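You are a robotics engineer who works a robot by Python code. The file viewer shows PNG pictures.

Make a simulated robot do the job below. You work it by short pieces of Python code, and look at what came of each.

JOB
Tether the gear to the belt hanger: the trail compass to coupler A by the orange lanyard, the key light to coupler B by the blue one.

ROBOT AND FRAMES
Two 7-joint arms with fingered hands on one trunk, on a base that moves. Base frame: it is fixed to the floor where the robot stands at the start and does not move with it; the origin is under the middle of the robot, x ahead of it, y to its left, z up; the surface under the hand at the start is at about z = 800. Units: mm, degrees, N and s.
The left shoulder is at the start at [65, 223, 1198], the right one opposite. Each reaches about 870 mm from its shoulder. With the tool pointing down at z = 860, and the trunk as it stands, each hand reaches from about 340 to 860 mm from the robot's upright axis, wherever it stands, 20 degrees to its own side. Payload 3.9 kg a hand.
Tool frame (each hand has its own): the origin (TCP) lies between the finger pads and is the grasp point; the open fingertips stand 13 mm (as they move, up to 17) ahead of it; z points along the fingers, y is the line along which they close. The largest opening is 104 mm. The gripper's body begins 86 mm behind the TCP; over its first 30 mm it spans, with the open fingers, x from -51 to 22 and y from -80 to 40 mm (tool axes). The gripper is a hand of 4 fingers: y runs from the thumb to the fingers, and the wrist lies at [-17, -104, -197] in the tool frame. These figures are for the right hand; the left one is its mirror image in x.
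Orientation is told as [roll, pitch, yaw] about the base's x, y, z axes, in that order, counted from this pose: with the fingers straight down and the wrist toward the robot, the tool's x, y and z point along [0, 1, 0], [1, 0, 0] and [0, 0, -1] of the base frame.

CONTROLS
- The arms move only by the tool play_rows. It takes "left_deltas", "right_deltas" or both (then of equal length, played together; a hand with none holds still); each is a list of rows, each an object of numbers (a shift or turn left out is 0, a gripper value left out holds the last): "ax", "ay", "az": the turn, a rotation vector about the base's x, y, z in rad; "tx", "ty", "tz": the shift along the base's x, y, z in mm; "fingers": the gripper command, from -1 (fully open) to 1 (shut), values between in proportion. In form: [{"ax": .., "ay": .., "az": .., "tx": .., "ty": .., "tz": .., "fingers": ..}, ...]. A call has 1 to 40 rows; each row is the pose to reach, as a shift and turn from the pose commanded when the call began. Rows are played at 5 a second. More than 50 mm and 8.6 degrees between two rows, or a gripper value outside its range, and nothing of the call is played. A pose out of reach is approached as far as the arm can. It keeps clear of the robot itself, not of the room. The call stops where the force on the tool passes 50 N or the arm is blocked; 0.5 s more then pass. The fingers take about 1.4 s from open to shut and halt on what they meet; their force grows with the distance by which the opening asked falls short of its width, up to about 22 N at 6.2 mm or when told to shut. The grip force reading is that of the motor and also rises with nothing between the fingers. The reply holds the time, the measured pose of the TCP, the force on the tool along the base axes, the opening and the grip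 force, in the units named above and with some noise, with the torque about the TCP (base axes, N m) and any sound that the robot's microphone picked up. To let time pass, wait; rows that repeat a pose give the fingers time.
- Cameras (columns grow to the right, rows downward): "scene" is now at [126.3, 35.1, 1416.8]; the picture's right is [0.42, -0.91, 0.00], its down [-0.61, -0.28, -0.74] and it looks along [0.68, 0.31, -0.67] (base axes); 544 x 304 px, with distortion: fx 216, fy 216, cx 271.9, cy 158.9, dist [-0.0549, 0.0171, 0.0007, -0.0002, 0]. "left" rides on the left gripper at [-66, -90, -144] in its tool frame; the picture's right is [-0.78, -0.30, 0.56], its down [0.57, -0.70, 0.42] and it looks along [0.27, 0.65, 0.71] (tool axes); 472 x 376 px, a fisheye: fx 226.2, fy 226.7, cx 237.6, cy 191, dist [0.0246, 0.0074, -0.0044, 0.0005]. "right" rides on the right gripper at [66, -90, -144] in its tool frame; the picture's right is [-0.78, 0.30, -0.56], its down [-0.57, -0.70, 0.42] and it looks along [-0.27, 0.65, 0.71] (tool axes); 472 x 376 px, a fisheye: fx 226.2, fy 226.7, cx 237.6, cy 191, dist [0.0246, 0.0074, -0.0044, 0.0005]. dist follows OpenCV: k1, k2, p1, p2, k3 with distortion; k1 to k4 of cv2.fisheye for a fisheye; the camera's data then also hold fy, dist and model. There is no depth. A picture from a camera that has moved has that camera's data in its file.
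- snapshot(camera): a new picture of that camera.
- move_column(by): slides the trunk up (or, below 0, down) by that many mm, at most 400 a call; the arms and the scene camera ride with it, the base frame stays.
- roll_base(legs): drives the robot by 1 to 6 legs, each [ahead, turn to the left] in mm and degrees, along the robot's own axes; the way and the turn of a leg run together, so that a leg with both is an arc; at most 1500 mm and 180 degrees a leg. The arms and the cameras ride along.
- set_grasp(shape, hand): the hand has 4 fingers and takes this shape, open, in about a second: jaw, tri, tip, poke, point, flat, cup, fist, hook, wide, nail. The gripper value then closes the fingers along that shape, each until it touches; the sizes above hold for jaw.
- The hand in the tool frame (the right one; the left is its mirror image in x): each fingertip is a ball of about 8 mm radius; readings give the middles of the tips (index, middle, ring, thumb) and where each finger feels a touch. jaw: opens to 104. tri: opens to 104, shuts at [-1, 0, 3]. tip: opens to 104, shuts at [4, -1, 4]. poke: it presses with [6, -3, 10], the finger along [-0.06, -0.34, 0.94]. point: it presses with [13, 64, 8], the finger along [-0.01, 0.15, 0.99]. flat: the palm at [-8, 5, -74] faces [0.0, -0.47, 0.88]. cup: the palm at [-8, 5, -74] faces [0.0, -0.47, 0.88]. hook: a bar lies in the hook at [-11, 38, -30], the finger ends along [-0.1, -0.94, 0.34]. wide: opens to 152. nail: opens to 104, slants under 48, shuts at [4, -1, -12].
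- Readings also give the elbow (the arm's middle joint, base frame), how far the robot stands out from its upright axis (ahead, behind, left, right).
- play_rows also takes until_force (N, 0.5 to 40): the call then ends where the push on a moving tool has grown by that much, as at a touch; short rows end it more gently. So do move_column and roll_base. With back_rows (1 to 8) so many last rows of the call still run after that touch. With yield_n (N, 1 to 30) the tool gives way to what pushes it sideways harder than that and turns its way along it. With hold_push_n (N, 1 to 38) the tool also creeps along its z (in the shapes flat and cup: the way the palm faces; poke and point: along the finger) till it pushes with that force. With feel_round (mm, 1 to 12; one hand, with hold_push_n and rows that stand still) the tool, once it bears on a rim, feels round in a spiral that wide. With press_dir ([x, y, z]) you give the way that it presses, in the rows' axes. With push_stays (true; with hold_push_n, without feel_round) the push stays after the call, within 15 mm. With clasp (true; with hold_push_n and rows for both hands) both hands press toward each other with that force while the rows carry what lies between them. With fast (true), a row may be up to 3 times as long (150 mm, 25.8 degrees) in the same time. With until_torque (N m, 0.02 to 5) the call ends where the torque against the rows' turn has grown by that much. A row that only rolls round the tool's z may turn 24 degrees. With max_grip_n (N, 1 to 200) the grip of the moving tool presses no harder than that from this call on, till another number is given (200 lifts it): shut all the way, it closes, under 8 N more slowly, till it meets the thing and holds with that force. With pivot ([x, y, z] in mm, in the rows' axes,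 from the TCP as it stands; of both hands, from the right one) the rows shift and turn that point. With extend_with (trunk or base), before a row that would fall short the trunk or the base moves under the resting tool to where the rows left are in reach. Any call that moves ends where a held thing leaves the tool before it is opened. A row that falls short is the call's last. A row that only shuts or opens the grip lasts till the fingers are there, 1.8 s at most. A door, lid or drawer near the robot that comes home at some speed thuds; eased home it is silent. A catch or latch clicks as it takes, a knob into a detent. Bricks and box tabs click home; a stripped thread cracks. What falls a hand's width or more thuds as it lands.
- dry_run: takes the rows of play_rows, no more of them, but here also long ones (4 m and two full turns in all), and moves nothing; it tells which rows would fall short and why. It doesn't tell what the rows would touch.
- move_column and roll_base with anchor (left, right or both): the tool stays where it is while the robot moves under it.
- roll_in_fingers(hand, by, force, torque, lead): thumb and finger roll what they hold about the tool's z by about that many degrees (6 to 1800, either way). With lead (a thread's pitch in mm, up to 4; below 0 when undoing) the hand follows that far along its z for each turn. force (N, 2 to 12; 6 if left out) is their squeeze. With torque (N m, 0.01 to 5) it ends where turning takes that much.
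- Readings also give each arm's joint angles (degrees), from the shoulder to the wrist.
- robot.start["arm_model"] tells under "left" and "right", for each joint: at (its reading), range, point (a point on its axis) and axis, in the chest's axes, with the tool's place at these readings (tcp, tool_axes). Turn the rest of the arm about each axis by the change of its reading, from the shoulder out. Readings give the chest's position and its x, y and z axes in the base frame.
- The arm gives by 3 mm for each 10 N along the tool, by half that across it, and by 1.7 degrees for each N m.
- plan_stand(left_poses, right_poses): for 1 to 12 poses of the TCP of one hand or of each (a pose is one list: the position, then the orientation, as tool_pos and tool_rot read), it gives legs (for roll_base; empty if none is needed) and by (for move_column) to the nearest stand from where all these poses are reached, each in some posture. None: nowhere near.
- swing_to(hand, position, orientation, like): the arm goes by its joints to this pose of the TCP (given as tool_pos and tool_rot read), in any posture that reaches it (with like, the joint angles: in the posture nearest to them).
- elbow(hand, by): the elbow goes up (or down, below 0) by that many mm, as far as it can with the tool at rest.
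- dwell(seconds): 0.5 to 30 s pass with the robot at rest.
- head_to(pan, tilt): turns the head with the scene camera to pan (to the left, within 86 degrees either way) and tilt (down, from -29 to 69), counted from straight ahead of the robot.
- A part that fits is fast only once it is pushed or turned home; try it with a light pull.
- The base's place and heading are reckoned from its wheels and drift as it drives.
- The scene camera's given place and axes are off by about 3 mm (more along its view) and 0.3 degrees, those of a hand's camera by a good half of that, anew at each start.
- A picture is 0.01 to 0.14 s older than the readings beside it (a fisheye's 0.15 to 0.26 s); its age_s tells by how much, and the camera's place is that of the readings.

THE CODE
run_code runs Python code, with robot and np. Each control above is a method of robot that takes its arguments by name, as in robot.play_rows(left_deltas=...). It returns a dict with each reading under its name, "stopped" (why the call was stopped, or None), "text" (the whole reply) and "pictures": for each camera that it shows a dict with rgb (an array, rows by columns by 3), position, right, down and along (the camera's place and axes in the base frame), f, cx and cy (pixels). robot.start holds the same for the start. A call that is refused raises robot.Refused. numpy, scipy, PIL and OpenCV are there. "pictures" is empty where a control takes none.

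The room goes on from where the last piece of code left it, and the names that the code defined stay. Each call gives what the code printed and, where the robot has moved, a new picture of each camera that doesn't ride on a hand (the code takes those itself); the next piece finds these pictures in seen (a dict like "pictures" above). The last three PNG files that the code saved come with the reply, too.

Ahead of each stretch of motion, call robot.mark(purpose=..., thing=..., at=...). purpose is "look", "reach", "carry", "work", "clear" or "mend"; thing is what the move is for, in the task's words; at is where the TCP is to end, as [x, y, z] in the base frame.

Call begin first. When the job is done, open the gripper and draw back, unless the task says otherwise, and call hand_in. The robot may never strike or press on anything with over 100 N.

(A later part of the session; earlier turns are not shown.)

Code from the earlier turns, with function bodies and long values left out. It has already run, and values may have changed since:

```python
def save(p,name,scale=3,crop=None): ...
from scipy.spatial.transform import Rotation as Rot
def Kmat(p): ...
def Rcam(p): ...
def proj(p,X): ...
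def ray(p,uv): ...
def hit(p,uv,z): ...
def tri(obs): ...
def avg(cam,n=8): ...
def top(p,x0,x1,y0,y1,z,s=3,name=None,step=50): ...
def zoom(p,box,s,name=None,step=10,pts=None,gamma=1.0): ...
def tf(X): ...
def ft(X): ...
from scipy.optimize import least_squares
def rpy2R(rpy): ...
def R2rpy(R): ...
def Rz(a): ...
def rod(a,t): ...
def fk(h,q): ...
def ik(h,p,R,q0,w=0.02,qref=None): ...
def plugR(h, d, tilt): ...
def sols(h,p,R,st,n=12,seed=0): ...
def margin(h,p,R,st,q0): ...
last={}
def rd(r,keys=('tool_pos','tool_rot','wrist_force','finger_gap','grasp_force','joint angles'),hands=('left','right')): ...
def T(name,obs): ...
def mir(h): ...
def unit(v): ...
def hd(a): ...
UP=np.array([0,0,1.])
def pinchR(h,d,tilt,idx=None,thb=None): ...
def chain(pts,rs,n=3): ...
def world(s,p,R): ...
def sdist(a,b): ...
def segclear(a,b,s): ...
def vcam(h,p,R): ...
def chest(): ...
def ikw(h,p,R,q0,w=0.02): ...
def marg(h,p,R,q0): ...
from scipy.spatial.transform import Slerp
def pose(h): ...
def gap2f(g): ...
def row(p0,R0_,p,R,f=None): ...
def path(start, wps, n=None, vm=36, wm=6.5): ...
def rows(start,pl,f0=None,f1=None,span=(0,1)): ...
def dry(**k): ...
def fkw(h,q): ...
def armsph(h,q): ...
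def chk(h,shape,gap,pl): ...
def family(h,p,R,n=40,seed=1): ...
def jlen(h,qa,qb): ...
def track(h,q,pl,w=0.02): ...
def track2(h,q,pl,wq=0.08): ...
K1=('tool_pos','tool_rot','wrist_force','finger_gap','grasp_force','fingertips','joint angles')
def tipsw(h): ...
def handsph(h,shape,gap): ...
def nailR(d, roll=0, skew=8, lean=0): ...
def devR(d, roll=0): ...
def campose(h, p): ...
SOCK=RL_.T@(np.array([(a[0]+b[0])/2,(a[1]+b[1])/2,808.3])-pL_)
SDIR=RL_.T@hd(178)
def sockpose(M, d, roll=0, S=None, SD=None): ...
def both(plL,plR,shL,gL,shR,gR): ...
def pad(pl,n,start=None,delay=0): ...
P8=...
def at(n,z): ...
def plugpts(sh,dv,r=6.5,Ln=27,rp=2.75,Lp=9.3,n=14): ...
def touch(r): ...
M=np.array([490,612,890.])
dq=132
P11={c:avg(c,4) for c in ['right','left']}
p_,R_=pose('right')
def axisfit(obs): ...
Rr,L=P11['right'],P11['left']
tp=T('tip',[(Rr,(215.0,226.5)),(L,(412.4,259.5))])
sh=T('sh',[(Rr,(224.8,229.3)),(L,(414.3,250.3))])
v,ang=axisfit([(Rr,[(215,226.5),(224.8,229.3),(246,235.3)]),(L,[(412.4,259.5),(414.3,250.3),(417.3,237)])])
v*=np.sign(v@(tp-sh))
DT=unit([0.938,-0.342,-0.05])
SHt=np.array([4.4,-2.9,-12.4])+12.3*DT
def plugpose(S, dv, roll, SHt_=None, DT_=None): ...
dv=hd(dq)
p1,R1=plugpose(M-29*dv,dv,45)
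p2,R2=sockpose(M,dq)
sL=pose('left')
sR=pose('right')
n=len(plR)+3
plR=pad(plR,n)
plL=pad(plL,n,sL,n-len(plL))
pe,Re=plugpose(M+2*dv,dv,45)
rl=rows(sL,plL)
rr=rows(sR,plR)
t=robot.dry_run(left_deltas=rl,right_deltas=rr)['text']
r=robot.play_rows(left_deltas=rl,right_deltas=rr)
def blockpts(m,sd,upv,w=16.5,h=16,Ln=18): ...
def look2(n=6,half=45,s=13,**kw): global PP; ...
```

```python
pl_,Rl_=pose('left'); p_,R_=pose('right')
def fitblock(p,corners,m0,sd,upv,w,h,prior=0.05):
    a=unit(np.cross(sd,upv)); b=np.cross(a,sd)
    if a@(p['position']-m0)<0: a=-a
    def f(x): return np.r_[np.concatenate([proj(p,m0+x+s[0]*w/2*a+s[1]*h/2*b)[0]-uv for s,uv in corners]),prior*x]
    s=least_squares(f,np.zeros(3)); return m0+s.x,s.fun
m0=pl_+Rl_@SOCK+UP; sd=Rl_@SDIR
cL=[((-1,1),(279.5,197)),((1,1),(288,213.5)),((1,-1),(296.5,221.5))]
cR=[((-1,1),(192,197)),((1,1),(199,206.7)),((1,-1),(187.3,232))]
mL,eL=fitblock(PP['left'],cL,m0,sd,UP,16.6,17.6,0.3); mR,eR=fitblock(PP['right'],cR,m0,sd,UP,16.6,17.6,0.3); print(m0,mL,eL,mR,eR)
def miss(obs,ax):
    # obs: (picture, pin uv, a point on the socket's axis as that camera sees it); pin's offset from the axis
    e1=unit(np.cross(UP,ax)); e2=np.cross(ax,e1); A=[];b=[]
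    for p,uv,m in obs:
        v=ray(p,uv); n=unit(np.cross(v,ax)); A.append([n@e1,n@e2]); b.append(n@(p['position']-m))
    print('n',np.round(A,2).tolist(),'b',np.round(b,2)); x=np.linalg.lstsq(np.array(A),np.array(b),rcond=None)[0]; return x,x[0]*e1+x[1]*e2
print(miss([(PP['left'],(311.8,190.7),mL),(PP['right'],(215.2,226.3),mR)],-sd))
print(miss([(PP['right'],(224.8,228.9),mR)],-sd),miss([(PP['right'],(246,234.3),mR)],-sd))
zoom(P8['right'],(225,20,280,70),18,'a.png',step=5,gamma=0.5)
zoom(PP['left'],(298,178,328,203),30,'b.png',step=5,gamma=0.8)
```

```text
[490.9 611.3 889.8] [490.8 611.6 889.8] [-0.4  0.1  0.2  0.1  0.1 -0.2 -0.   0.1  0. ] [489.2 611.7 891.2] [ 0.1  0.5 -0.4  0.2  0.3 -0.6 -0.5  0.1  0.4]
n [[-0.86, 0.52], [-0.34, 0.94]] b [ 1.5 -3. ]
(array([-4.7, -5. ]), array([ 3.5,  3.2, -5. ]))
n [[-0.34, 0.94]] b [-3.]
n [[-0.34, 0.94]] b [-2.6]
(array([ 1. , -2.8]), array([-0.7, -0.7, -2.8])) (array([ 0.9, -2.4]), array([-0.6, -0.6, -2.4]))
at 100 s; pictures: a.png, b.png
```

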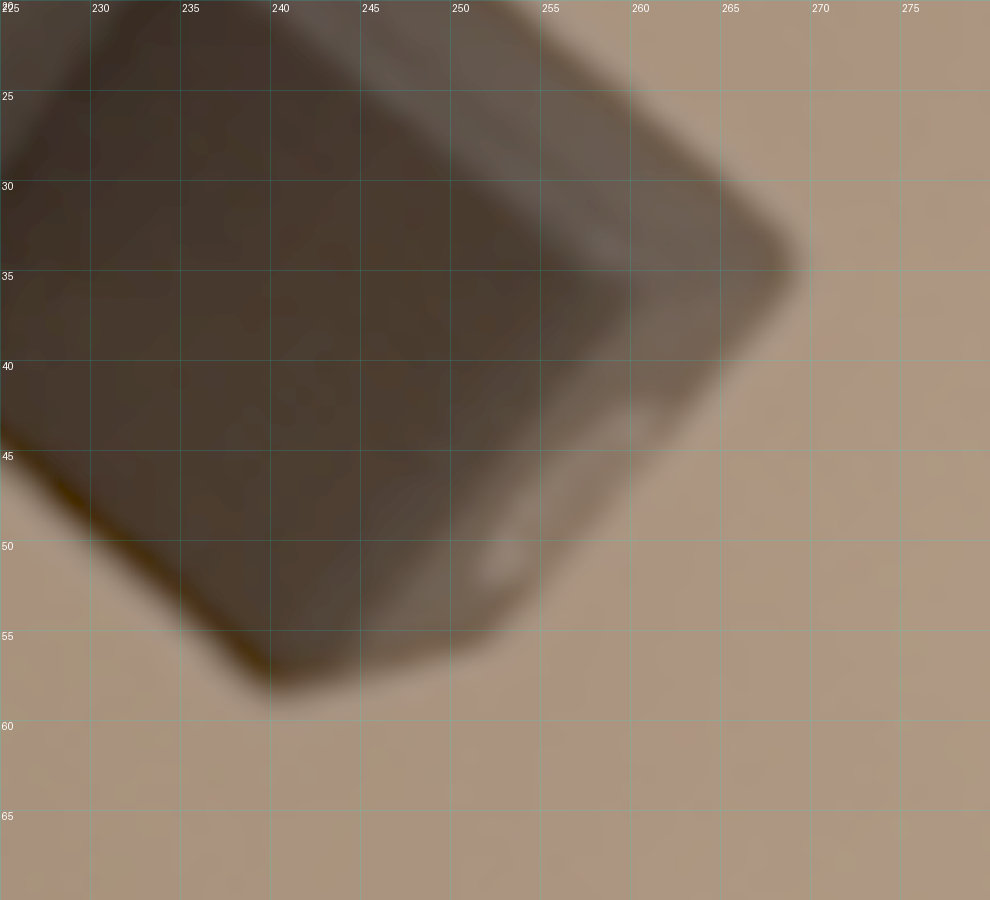

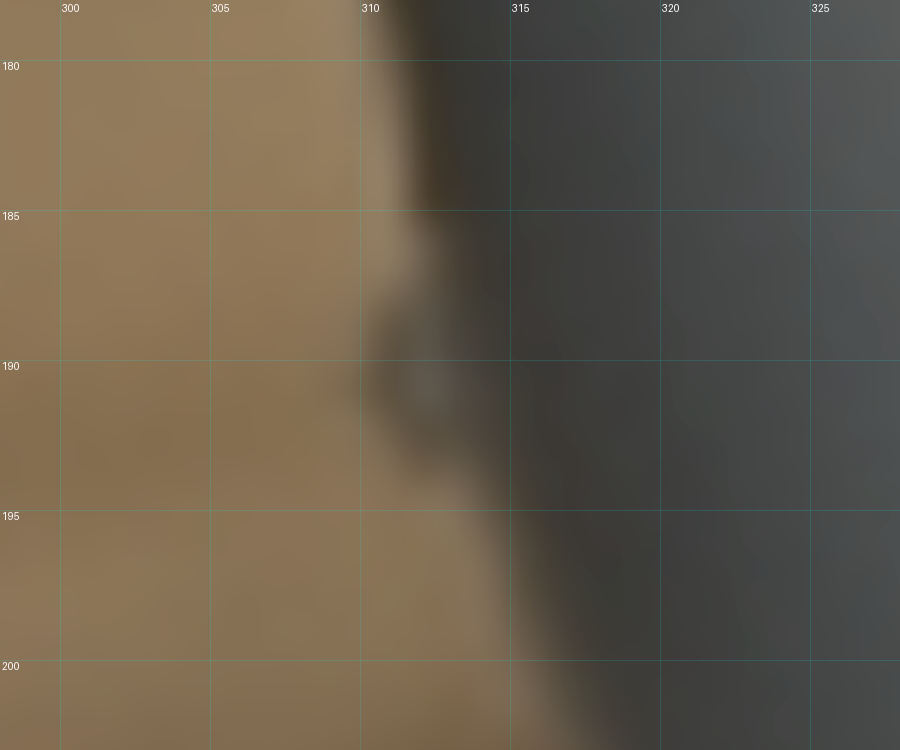

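```python
ax=-unit(Rl_@SDIR); e1=unit(np.cross(UP,ax)); e2=np.cross(ax,e1)
def axial(p,uv,m,off):
    v=ray(p,uv); A=np.array([v,-ax]).T; s=np.linalg.lstsq(A,m+off-p['position'],rcond=None)[0]; return s[1]
off=-4.3*e1-4.8*e2
print('tip end',axial(PP['right'],(213.2,225.8),mR,off),axial(PP['left'],(310.2,191.5),mL,off),'shoulder',axial(PP['right'],(224.8,228.9),mR,off))
sR=pose('right')
rr=[dict(tx=float(t[0]),ty=float(t[1]),tz=float(t[2])) for t in [-off*0.45+2*ax,-off*0.85+7*ax,-off+13*ax,-off+17*ax,-off+18*ax]]
r=robot.play_rows(right_deltas=rr); rd(r,K1); touch(r)
SOCK=SOCK+Rl_.T@UP
look2(6,half=35,s=16,h=17.6)
```

```text
tip end -21.956153694622802 -21.86775845831466 shoulder -31.9633785937053
stopped: None t 100.9
  left {'tool_pos': [460.9, 641.3, 895.5], 'tool_rot': [0.1, 0.0, 42.6], 'wrist_force': [-0.1, 0.0, -1.2], 'finger_gap': 44.0, 'grasp_force': 13.8, 'fingertips': [[-8.7, 28.5, 4.7], [10.7, 28.7, 4.5], [30.0, -4.0, -64.0], [-0.1, -33.9, 2.5]], 'joint angles': [83.7, 77.4, -112.2, 132.1, 27.7, -54.3, 101.7]}
  right {'tool_pos': [513.0, 593.2, 885.0], 'tool_rot': [16.2, -42.4, 14.6], 'wrist_force': [0.2, 0.5, 0.1], 'finger_gap': 6.2, 'grasp_force': 11.2, 'fingertips': [[8.7, 7.8, -12.2], [-11.2, -2.4, -57.2], [-29.6, -4.2, -64.3], [0.5, -13.6, -13.0]], 'joint angles': [27.0, 3.3, -72.9, 82.3, -54.6, -91.1, 106.4]}
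  > right joints allow a turn about the tool's z of: [20.0, -160.0]
['left_touch: [[-7.1, 24.3, 4.7], [10.6, 24.0, 4.3], -, [0.7, -27.9, 2.5]]', 'right_touch: [[6.2, 3.9, -11.1], -, -, [2.1, -7.6, -12.1]]']
at 101 s; pictures: scene, a.png, b.png
```

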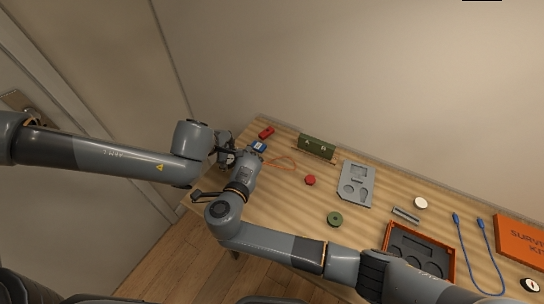

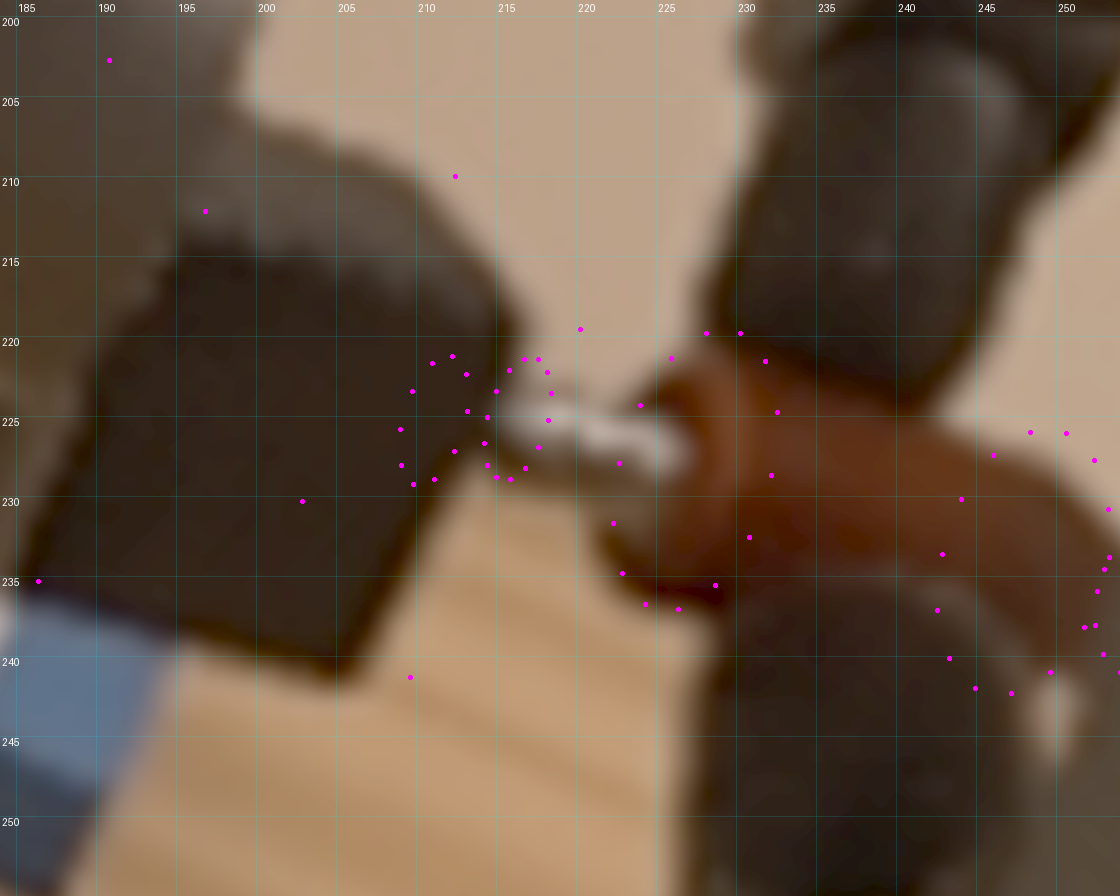

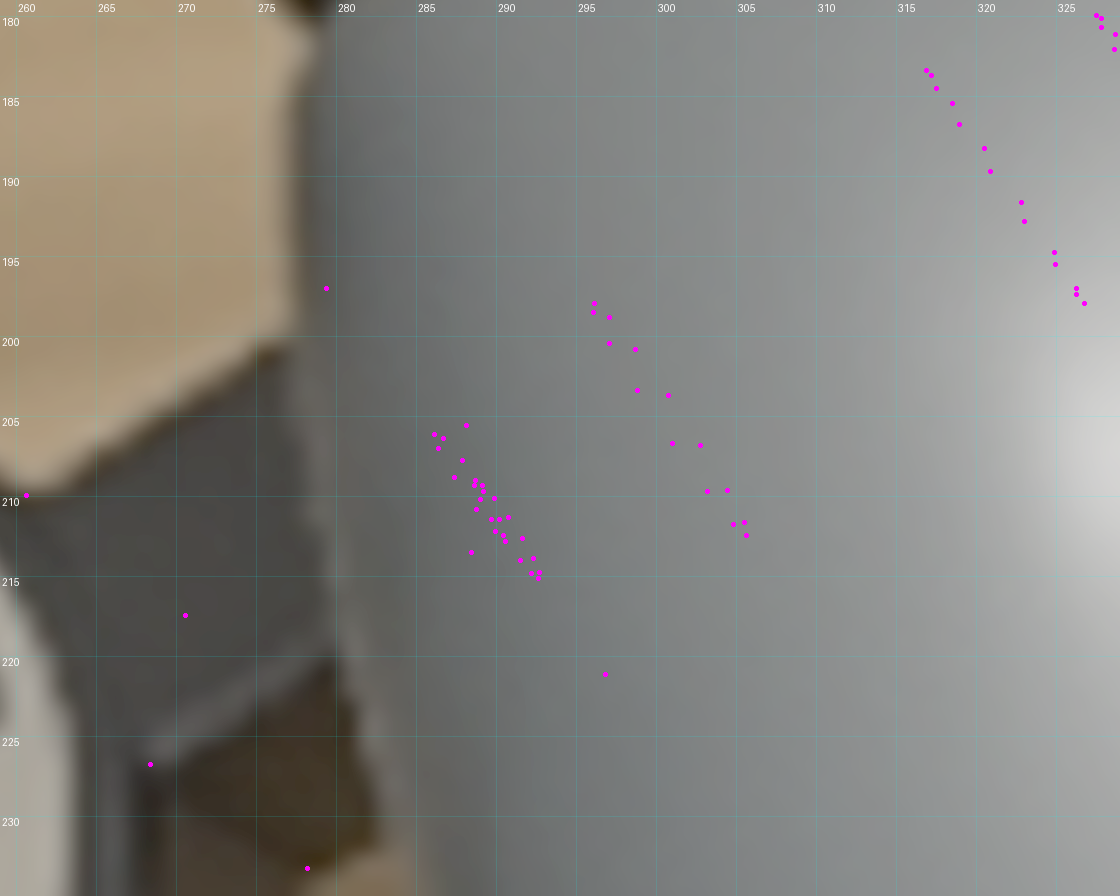

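```python
def V3(t,**k): return dict(tx=float(t[0]),ty=float(t[1]),tz=float(t[2]),**k)
robot.mark(purpose='work',thing='orange lanyard plug into the trail compass',at=(pose('right')[0]+14*ax).round().tolist())
pr0=pose('right')[0]; plft0=pose('left')[0]
c=-0.95*e2+0.1*e1
r=robot.play_rows(right_deltas=[V3(c+s*ax) for s in (1.5,3.5,5.5,7.5,9.5,11.5,13.5,15)],until_force=4); rd(r,K1); touch(r)
def prog(): 
    dR=pose('right')[0]-pr0; dL=pose('left')[0]-plft0; print('advance R',round(dR@ax,1),'L',round(dL@ax,1),'lat',round(dR@e1,1),round(dR@e2,1),'force',[round(np.array(last['right_wrist_force'])@e,1) for e in (ax,e1,e2)])
prog()
Q=avg('right',4); zoom(Q,(185,199,255,255),16,'a.png',step=5,gamma=0.55)
```

```text
stopped: stopped in row 6 (right hand): the force on the tool changed by as much as was asked; the commanded pose now lies on the row's line, as far along as the tool got t 102.6
  left {'tool_pos': [460.9, 643.9, 897.0], 'tool_rot': [0.1, 0.0, 42.6], 'wrist_force': [-0.9, 0.3, -0.1], 'finger_gap': 44.1, 'grasp_force': 14.1, 'fingertips': [[-8.7, 28.5, 4.7], [10.7, 28.7, 4.5], [30.0, -4.0, -64.0], [-0.1, -33.9, 2.5]], 'joint angles': [83.6, 77.6, -112.2, 132.0, 27.7, -54.0, 101.5]}
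  right {'tool_pos': [509.6, 600.0, 883.9], 'tool_rot': [16.2, -42.4, 14.6], 'wrist_force': [-0.7, 0.3, -0.6], 'finger_gap': 6.5, 'grasp_force': 11.4, 'fingertips': [[8.7, 7.8, -12.2], [-11.2, -2.4, -57.2], [-29.6, -4.2, -64.3], [0.5, -13.6, -13.0]], 'joint angles': [27.3, 2.1, -72.8, 80.7, -54.6, -90.8, 106.7]}
  > right joints allow a turn about the tool's z of: [10.0, -150.0]
  > stopped in row 6 (right hand): the force on the tool changed by as much as was asked; the commanded pose now lies on the row's line, as far along as the tool got
['left_touch: [[-8.8, 23.6, 3.5], [9.8, 24.0, 3.3], -, [0.8, -27.9, 2.6]]', 'right_touch: [[6.3, 4.0, -10.6], -, -, [2.3, -8.4, -11.7]]']
advance R 7.3 L 1.9 lat -2.0 -1.1 force [np.float64(0.7), np.float64(0.3), np.float64(-0.6)]
at 103 s; pictures: scene, a.png
```

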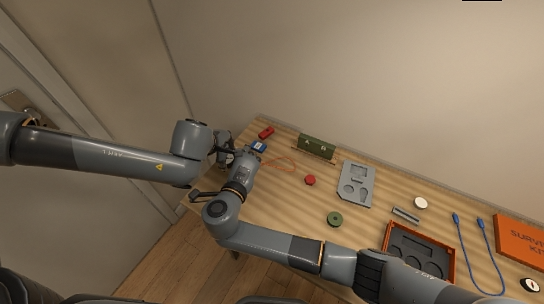

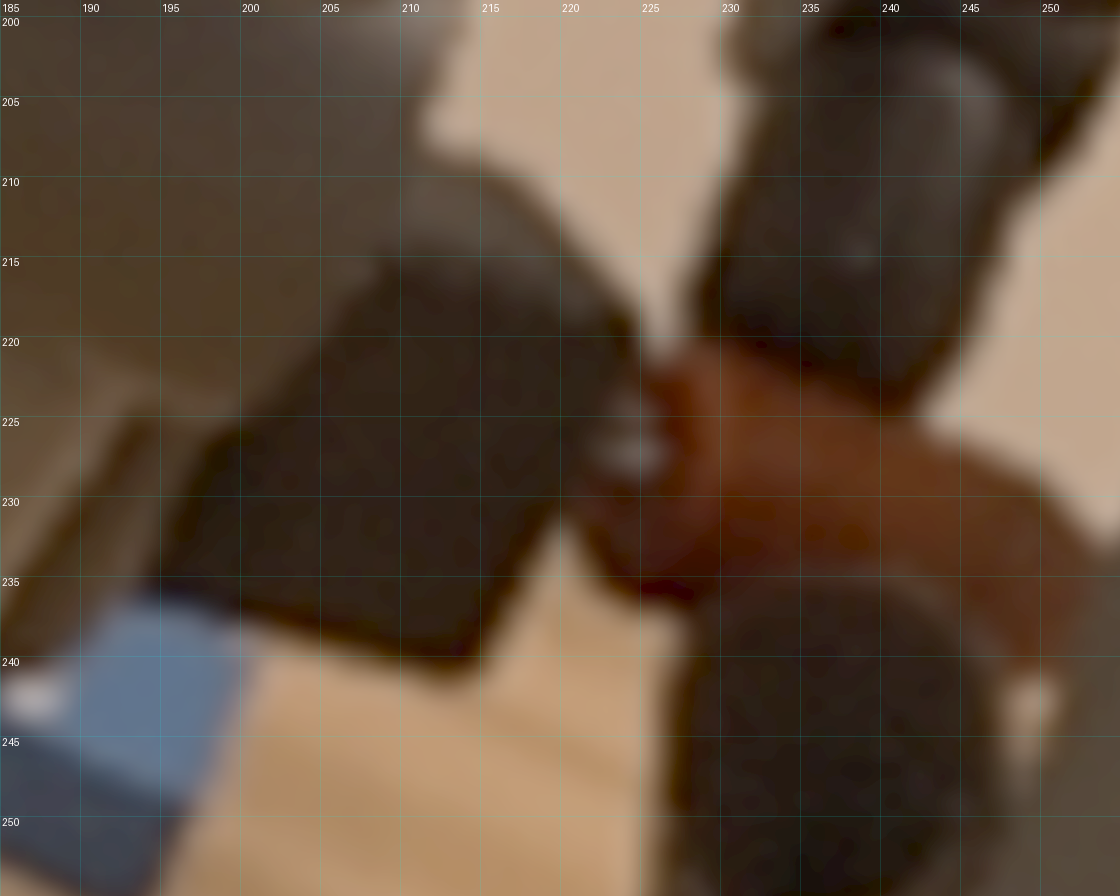

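```python
r=robot.play_rows(right_deltas=[V3(s*ax) for s in (2,4,6,8,10,12)],until_force=10); rd(r,K1); touch(r); prog()
Q=avg('right',4); zoom(Q,(185,199,255,255),16,'a.png',step=5,gamma=0.55)
```

```text
stopped: None t 104.2
  left {'tool_pos': [458.8, 647.1, 895.2], 'tool_rot': [0.5, 0.0, 43.0], 'wrist_force': [-4.6, 8.4, -1.0], 'finger_gap': 43.7, 'grasp_force': 14.2, 'fingertips': [[-8.7, 28.5, 4.7], [10.7, 29.5, 4.1], [30.0, -4.0, -64.0], [2.3, -33.3, 3.1]], 'joint angles': [83.6, 77.9, -112.3, 132.0, 27.8, -54.3, 101.3]}
  right {'tool_pos': [502.6, 606.2, 882.7], 'tool_rot': [16.0, -42.4, 14.5], 'wrist_force': [6.1, -8.4, -0.2], 'finger_gap': 6.2, 'grasp_force': 11.1, 'fingertips': [[8.7, 7.8, -12.2], [-11.2, -2.4, -57.2], [-29.6, -4.2, -64.3], [-1.7, -12.8, -14.0]], 'joint angles': [27.7, 0.3, -72.9, 78.4, -54.7, -91.0, 107.1]}
  > right joints allow a turn about the tool's z of: [10.0, -130.0]
['left_touch: [[-7.8, 23.5, 4.0], [10.0, 25.0, 3.9], -, [1.9, -28.8, 3.4]]', 'right_touch: [[6.0, 3.7, -10.2], -, -, [1.3, -7.8, -12.5]]']
advance R 16.6 L 5.7 lat -1.0 -2.3 force [np.float64(-10.3), np.float64(1.1), np.float64(-0.2)]
at 104 s; pictures: scene, a.png
```

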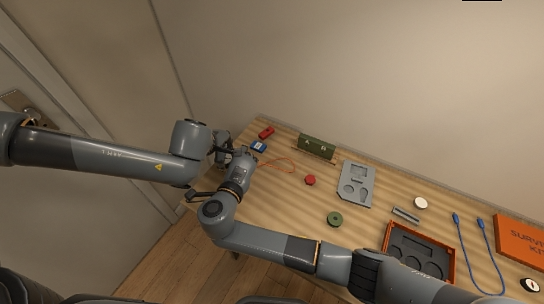

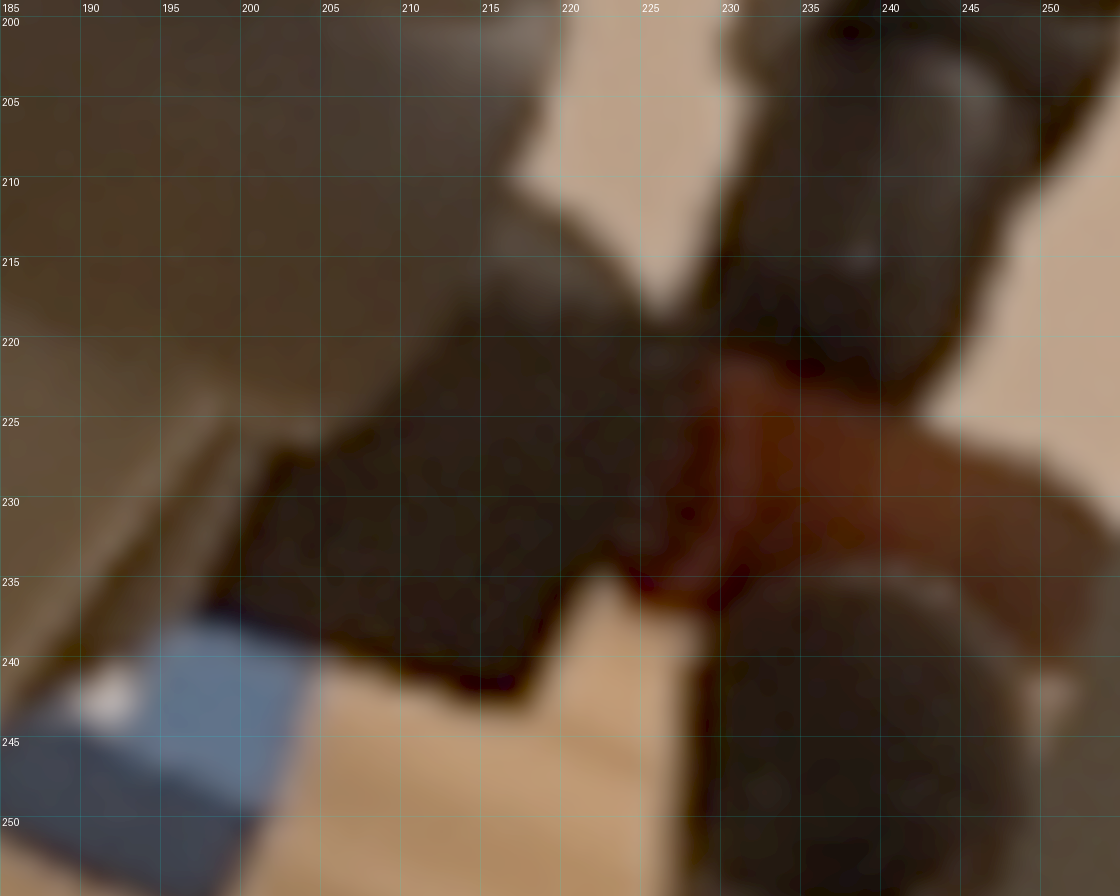

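```python
print(r['text'])
zoom(Q,(0,0,472,376),3,'a.png',step=20,gamma=0.6)
QL=avg('left',3); zoom(QL,(0,0,472,376),3,'b.png',step=20,gamma=0.6)
```

```text
time: 104.2
left_tool_pos: [458.8, 647.1, 895.2]
left_tool_rot: [0.5, 0.0, 43.0]
left_wrist_force: [-4.6, 8.4, -1.0]
left_moment: [0.05, 0.03, 0.0]
left_finger_gap: 43.7
left_grasp_force: 14.2
left_shape: tri
left_fingertips: [[-8.7, 28.5, 4.7], [10.7, 29.5, 4.1], [30.0, -4.0, -64.0], [2.3, -33.3, 3.1]]
left_touch: [[-7.8, 23.5, 4.0], [10.0, 25.0, 3.9], -, [1.9, -28.8, 3.4]]
left_joint angles: [83.6, 77.9, -112.3, 132.0, 27.8, -54.3, 101.3]
left_elbow: [75.4, 682.5, 1259.2]
right_tool_pos: [502.6, 606.2, 882.7]
right_tool_rot: [16.0, -42.4, 14.5]
right_wrist_force: [6.1, -8.4, -0.2]
right_moment: [0.05, 0.04, 0.12]
right_finger_gap: 6.2
right_grasp_force: 11.1
right_shape: nail
right_fingertips: [[8.7, 7.8, -12.2], [-11.2, -2.4, -57.2], [-29.6, -4.2, -64.3], [-1.7, -12.8, -14.0]]
right_touch: [[6.0, 3.7, -10.2], -, -, [1.3, -7.8, -12.5]]
right_joint angles: [27.7, 0.3, -72.9, 78.4, -54.7, -91.0, 107.1]
right_elbow: [475.6, 176.5, 941.9]
right joints allow a turn about the tool's z of: [10.0, -130.0]
trunk travel left (down, up): [-650.0, 290.0]
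robot x, y, heading: [189.7, 174.4, 41.8]
stands out: [580.0, 240.0, 532.0, 285.0]
chest position: [191.8, 174.1, 1196.6]
chest axes: [[0.7449, 0.6672, -0.0003], [-0.6672, 0.7449, -0.0002], [0.0, 0.0003, 1.0]]
head pan, tilt: [4.1, 51.9]
at 104 s; pictures: a.png, b.png
```

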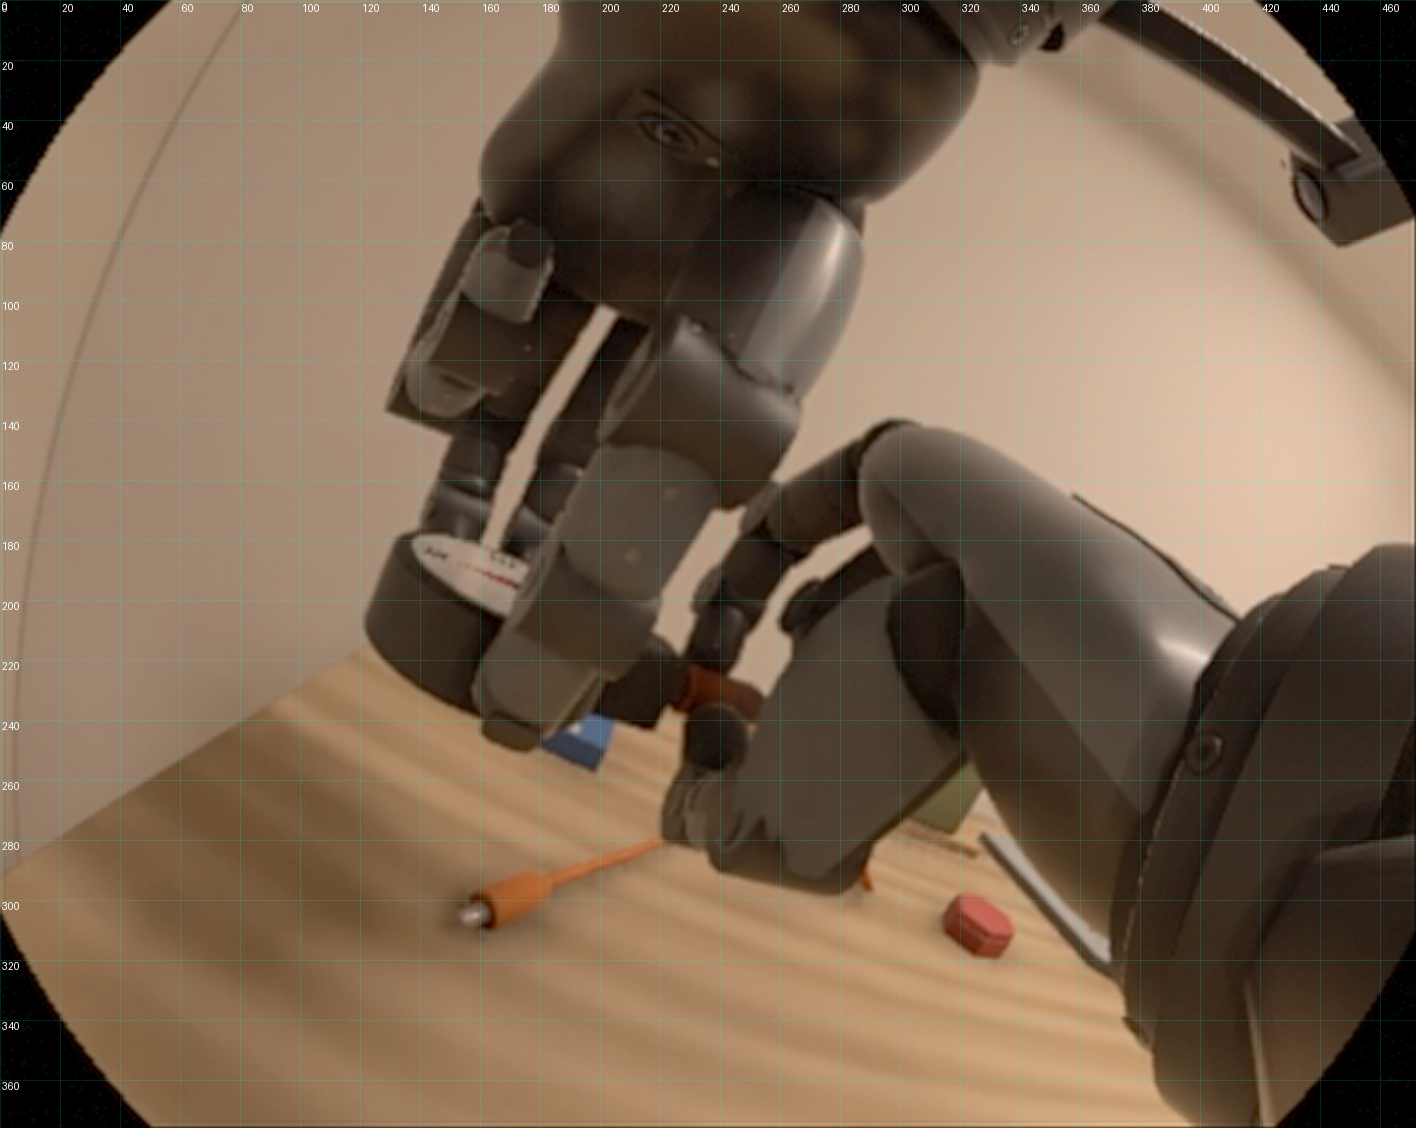

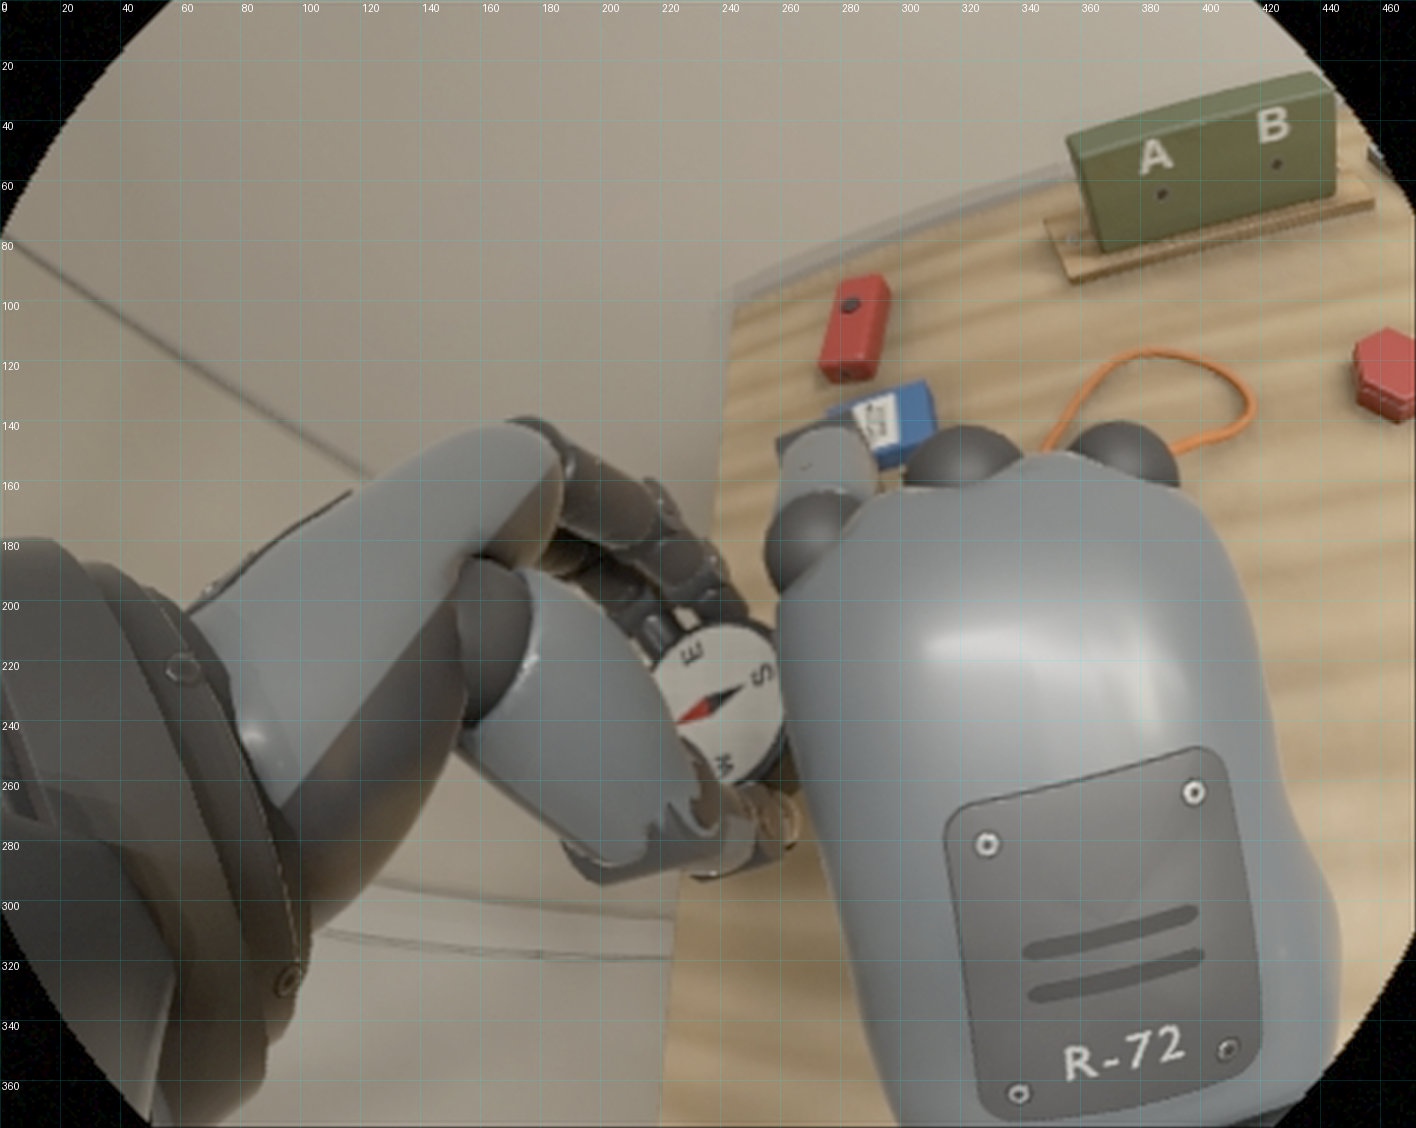

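```python
ss=(0,0,1.5,3,4.5,6,7.5,9)
r=robot.play_rows(right_deltas=[V3(s*ax,fingers=1) for s in ss],left_deltas=[dict(fingers=1) for s in ss],max_grip_n=18,until_force=8); rd(r,K1); touch(r); prog(); print(r['right_moment'],r['left_moment'])
Q=avg('right',4); zoom(Q,(185,199,255,255),16,'a.png',step=5,gamma=0.55)
```

```text
stopped: None t 106.3
  left {'tool_pos': [458.2, 648.8, 895.2], 'tool_rot': [0.6, -0.1, 43.2], 'wrist_force': [-7.6, 11.4, -0.4], 'finger_gap': 43.1, 'grasp_force': 17.7, 'fingertips': [[-8.7, 28.5, 4.7], [10.7, 29.5, 4.1], [30.0, -4.0, -64.0], [1.6, -32.5, 2.8]], 'joint angles': [83.6, 78.0, -112.4, 131.8, 27.7, -54.3, 101.3]}
  right {'tool_pos': [499.6, 611.7, 884.7], 'tool_rot': [16.2, -42.4, 14.2], 'wrist_force': [8.5, -10.4, -0.3], 'finger_gap': 5.0, 'grasp_force': 18.1, 'fingertips': [[8.7, 7.8, -12.2], [-11.2, -2.4, -57.2], [-29.6, -4.2, -64.3], [-1.4, -11.7, -13.8]], 'joint angles': [29.3, -0.8, -73.9, 76.9, -53.2, -92.1, 108.0]}
  > left joints allow a turn about the tool's z of: [50.0, -90.0]
  > right joints allow a turn about the tool's z of: [10.0, -110.0]
  > heard: snap
['left_touch: [[-8.1, 23.7, 4.0], [9.7, 25.5, 3.7], -, [2.0, -27.3, 2.5]]', 'right_touch: [[5.7, 3.8, -10.4], -, -, [0.9, -7.1, -11.7]]']
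advance R 22.7 L 7.4 lat -2.5 -0.3 force [np.float64(-13.4), np.float64(0.7), np.float64(-0.3)]
[0.11, 0.07, 0.14] [0.02, 0.03, 0.05]
at 106 s; pictures: scene, a.png
```

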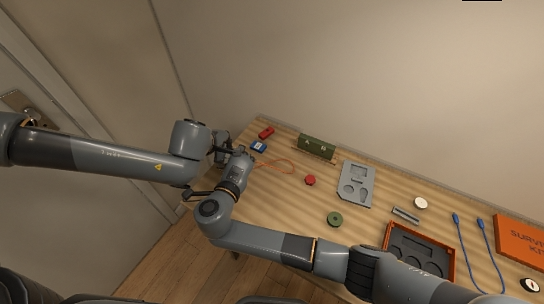

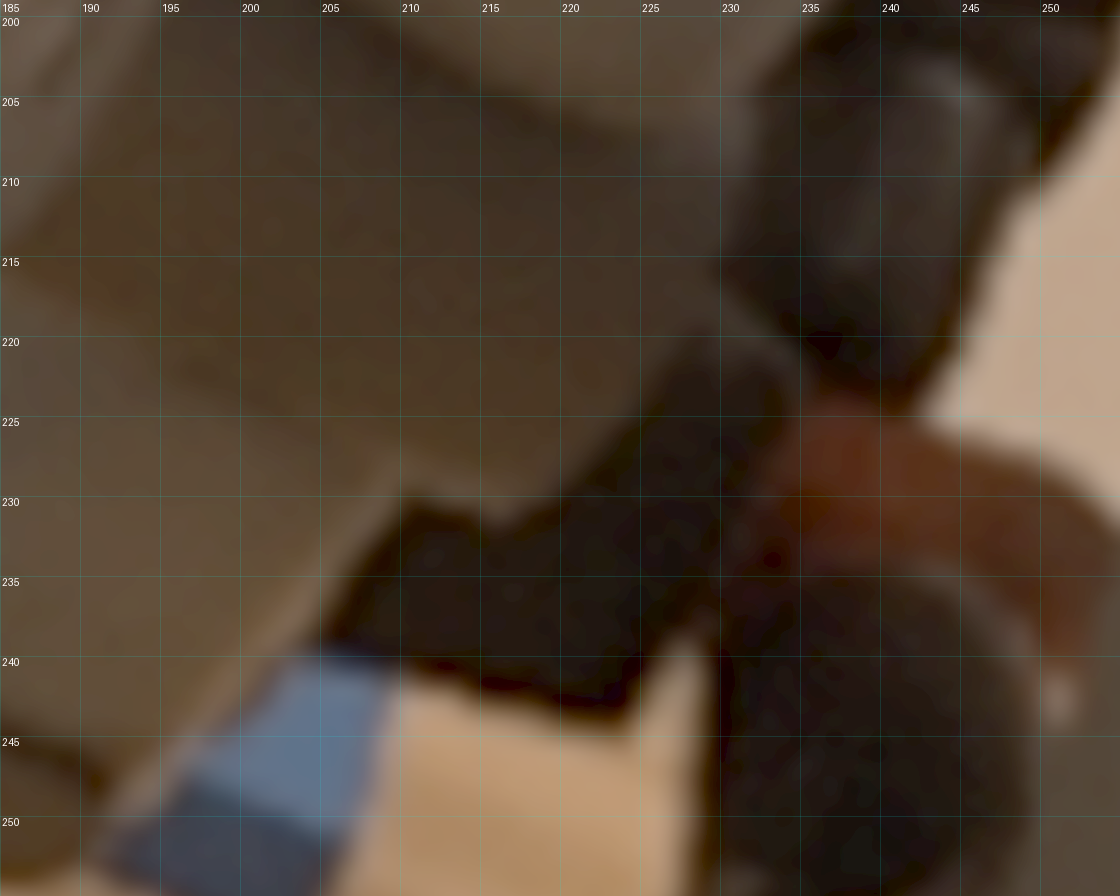

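```python
r=robot.play_rows(right_deltas=[V3(-s*ax) for s in (3,6,9,10,10)]); rd(r,('wrist_force',)); prog()
f=np.array(r['right_wrist_force'])@ax; need=(3-f)*0.8; print(need)
r=robot.play_rows(right_deltas=[V3(-s*need*ax) for s in (0.35,0.7,1,1,1)]); rd(r,('wrist_force',)); touch(r); prog()
Q=avg('right',3); zoom(Q,(185,199,255,255),16,'a.png',step=5,gamma=0.55)
```

```text
stopped: None t 107.4
  left {'wrist_force': [-3.5, 4.0, 0.3]}
  right {'wrist_force': [3.6, -3.0, -0.7]}
  > right joints allow a turn about the tool's z of: [10.0, -130.0]
advance R 16.0 L 3.7 lat -1.1 -1.7 force [np.float64(-4.6), np.float64(-0.7), np.float64(-0.7)]
6.113458028698334
stopped: None t 108.9
  left {'wrist_force': [0.2, -0.6, 0.2]}
  right {'wrist_force': [1.0, -0.3, -0.5]}
  > right joints allow a turn about the tool's z of: [10.0, -140.0]
['left_mean force: [-0.48, -0.06, -0.33]', 'left_touch: [[-8.2, 24.0, 3.5], [10.1, 24.0, 3.4], -, [-1.3, -27.5, 2.7]]', 'right_mean force: [0.56, -0.1, -0.86]', 'right_touch: [[5.6, 4.1, -9.8], -, -, [3.4, -8.3, -12.0]]']
advance R 12.2 L 0.8 lat -0.8 -1.3 force [np.float64(-0.9), np.float64(-0.5), np.float64(-0.5)]
at 109 s; pictures: scene, a.png
```

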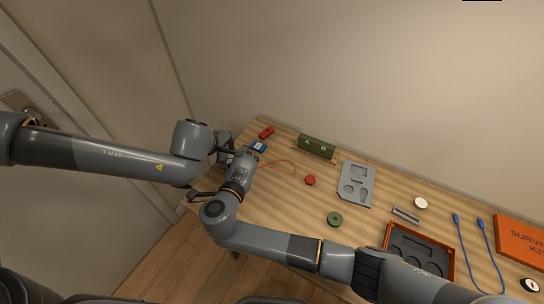

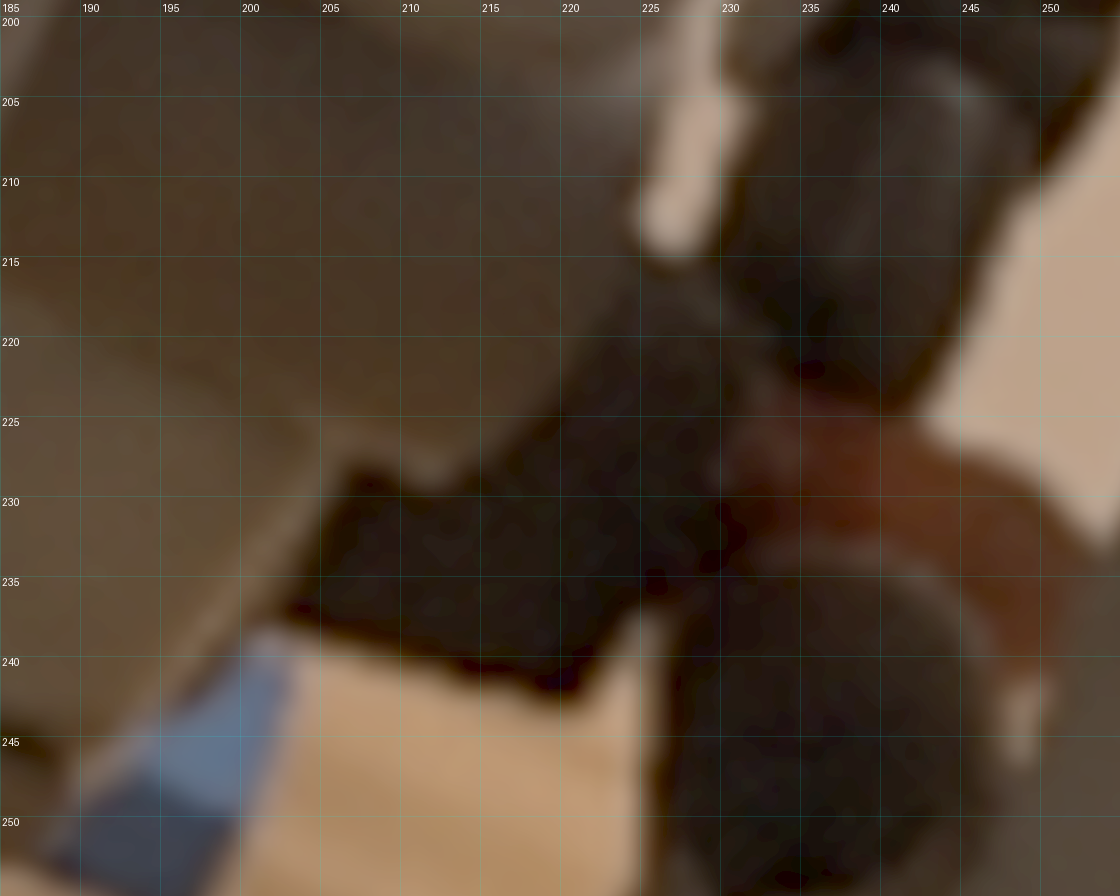

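```python
r=robot.play_rows(right_deltas=[V3(-s*ax) for s in (2.3,4.6,4.6,4.6)]); rd(r,('wrist_force',)); touch(r); prog()
Q=avg('right',3); zoom(Q,(185,199,255,255),16,'a.png',step=5,gamma=0.55)
```

```text
stopped: None t 109.9
  left {'wrist_force': [1.9, -3.4, -0.1]}
  right {'wrist_force': [-2.4, 3.8, 0.0]}
  > right joints allow a turn about the tool's z of: [10.0, -140.0]
['left_mean force: [2.79, -3.14, -0.27]', 'left_touch: [[-8.2, 24.3, 4.0], [9.8, 24.5, 4.4], -, [0.0, -28.1, 2.0]]', 'right_mean force: [-2.35, 3.0, -0.78]', 'right_touch: [[5.5, 3.8, -9.5], -, -, [2.8, -7.8, -11.7]]']
advance R 9.4 L -0.5 lat 0.7 -0.9 force [np.float64(4.4), np.float64(-0.8), np.float64(-0.0)]
at 110 s; pictures: scene, a.png
```

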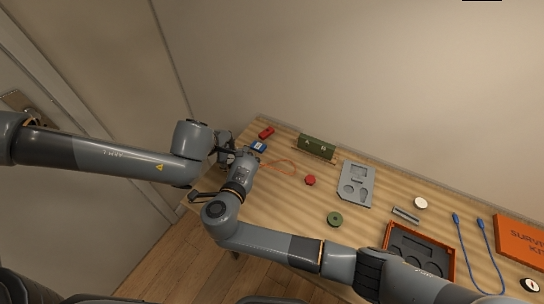

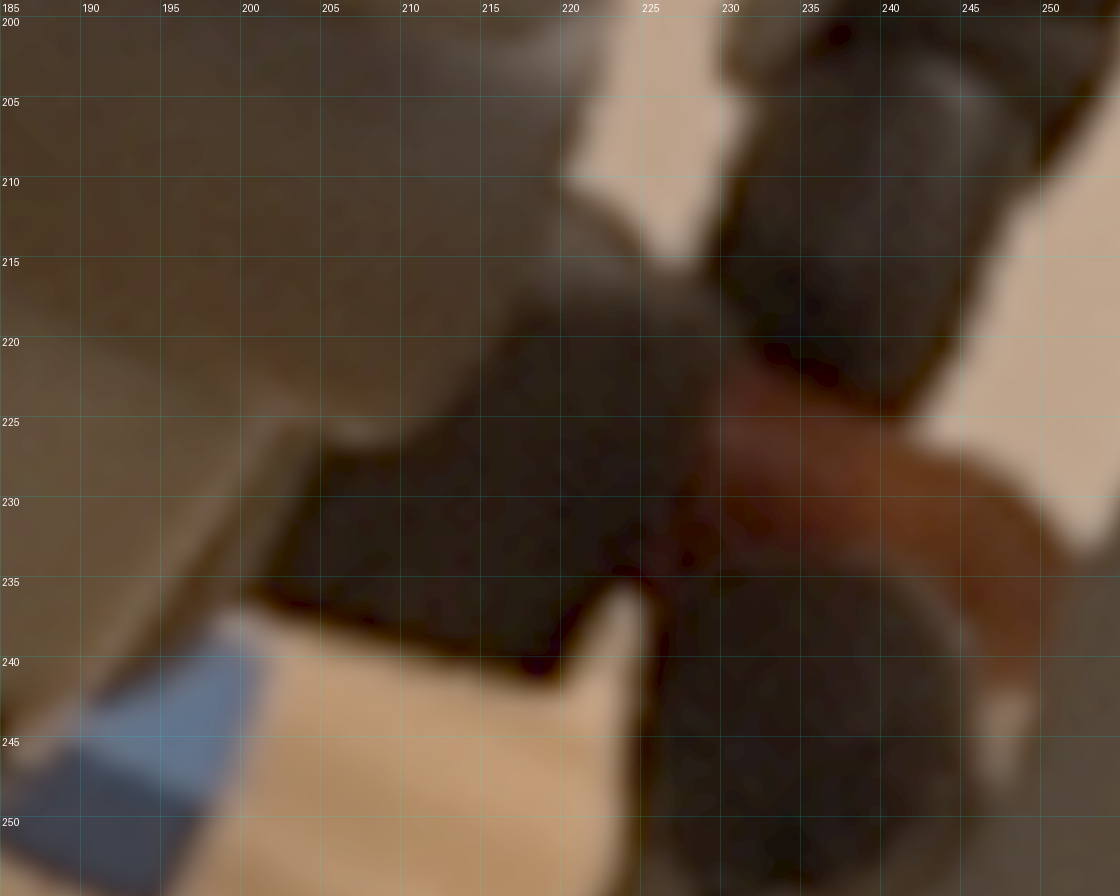

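```python
sL=pose('left'); sR=pose('right')
zt=sR[1][:,2]
b0=sR[0]+4*ax
Rr2=nailR(150,0,12); pr2=np.array([585,500,890.])
sl=Slerp([0,1],Rot.from_matrix([sR[1],Rr2]))
plR=[(sR[0]+2*ax,sR[1]),(b0,sR[1]),(b0,sR[1]),(b0-3*zt,sR[1])]+path((b0-3*zt,sR[1]),[(b0-32*zt-8*ax,sR[1]),(b0-36*zt-55*ax+5*UP,sl(0.3).as_matrix()),(pr2,Rr2)],vm=22,wm=7)
fR=[1,gap2f(20),gap2f(34)]+[gap2f(36)]*40
CPn=np.array([402,548,815.0]); Rset=rpy2R([0,0,48])
plL=path(sL,[(np.array([418,575,858]),Rset),(CPn+6*UP,Rset)],vm=20)
n=len(plR)+4; print(len(plR),len(plL)); plR=pad(plR,n); plL=pad(plL,n,sL,n-len(plL))
both(plL,plR,'tri',50,'nail',30); chk('right','nail',36,plR)
rl=rows(sL,plL); rr=[row(*sR,p,R,f) for (p,R),f in zip(plR,fR)]
t=robot.dry_run(left_deltas=rl,right_deltas=rr)['text']; print(n,t[:200])
```

```text
15 9
hand gap [19, 17, 17, 17, 18, 23, 29, 22, 19, 25, 11, -9, -10, 9, 26, 40, 56, 68, 74]
[  52.3   70.  -100.7  138.4    5.2  -74.4  111.3    0.    62.5  676.9 1147.6] 
 [ 19.1  15.4 -43.5 115.7  -1.5 -91.   45.6   0.  516.7  98.2 935.9]
right lowest [867, 867, 867, 869, 875, 886, 894, 900, 904, 905, 905, 904, 900, 896, 894, 894, 894, 894, 894] 
  wall gap [262, 263, 263, 265, 270, 278, 277, 262, 246, 232, 217, 203, 189, 180, 175, 175, 175, 175, 175]
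19 every row is in reach
left fingertips at the last pose, as now bent (base frame): [[427.0, 565.0, 817.0], [412.0, 578.0, 817.0], [376.0, 566.0, 885.0], [380.0, 524.0, 818.0]]
right fingertips at the l
at 110 s; pictures: scene
```

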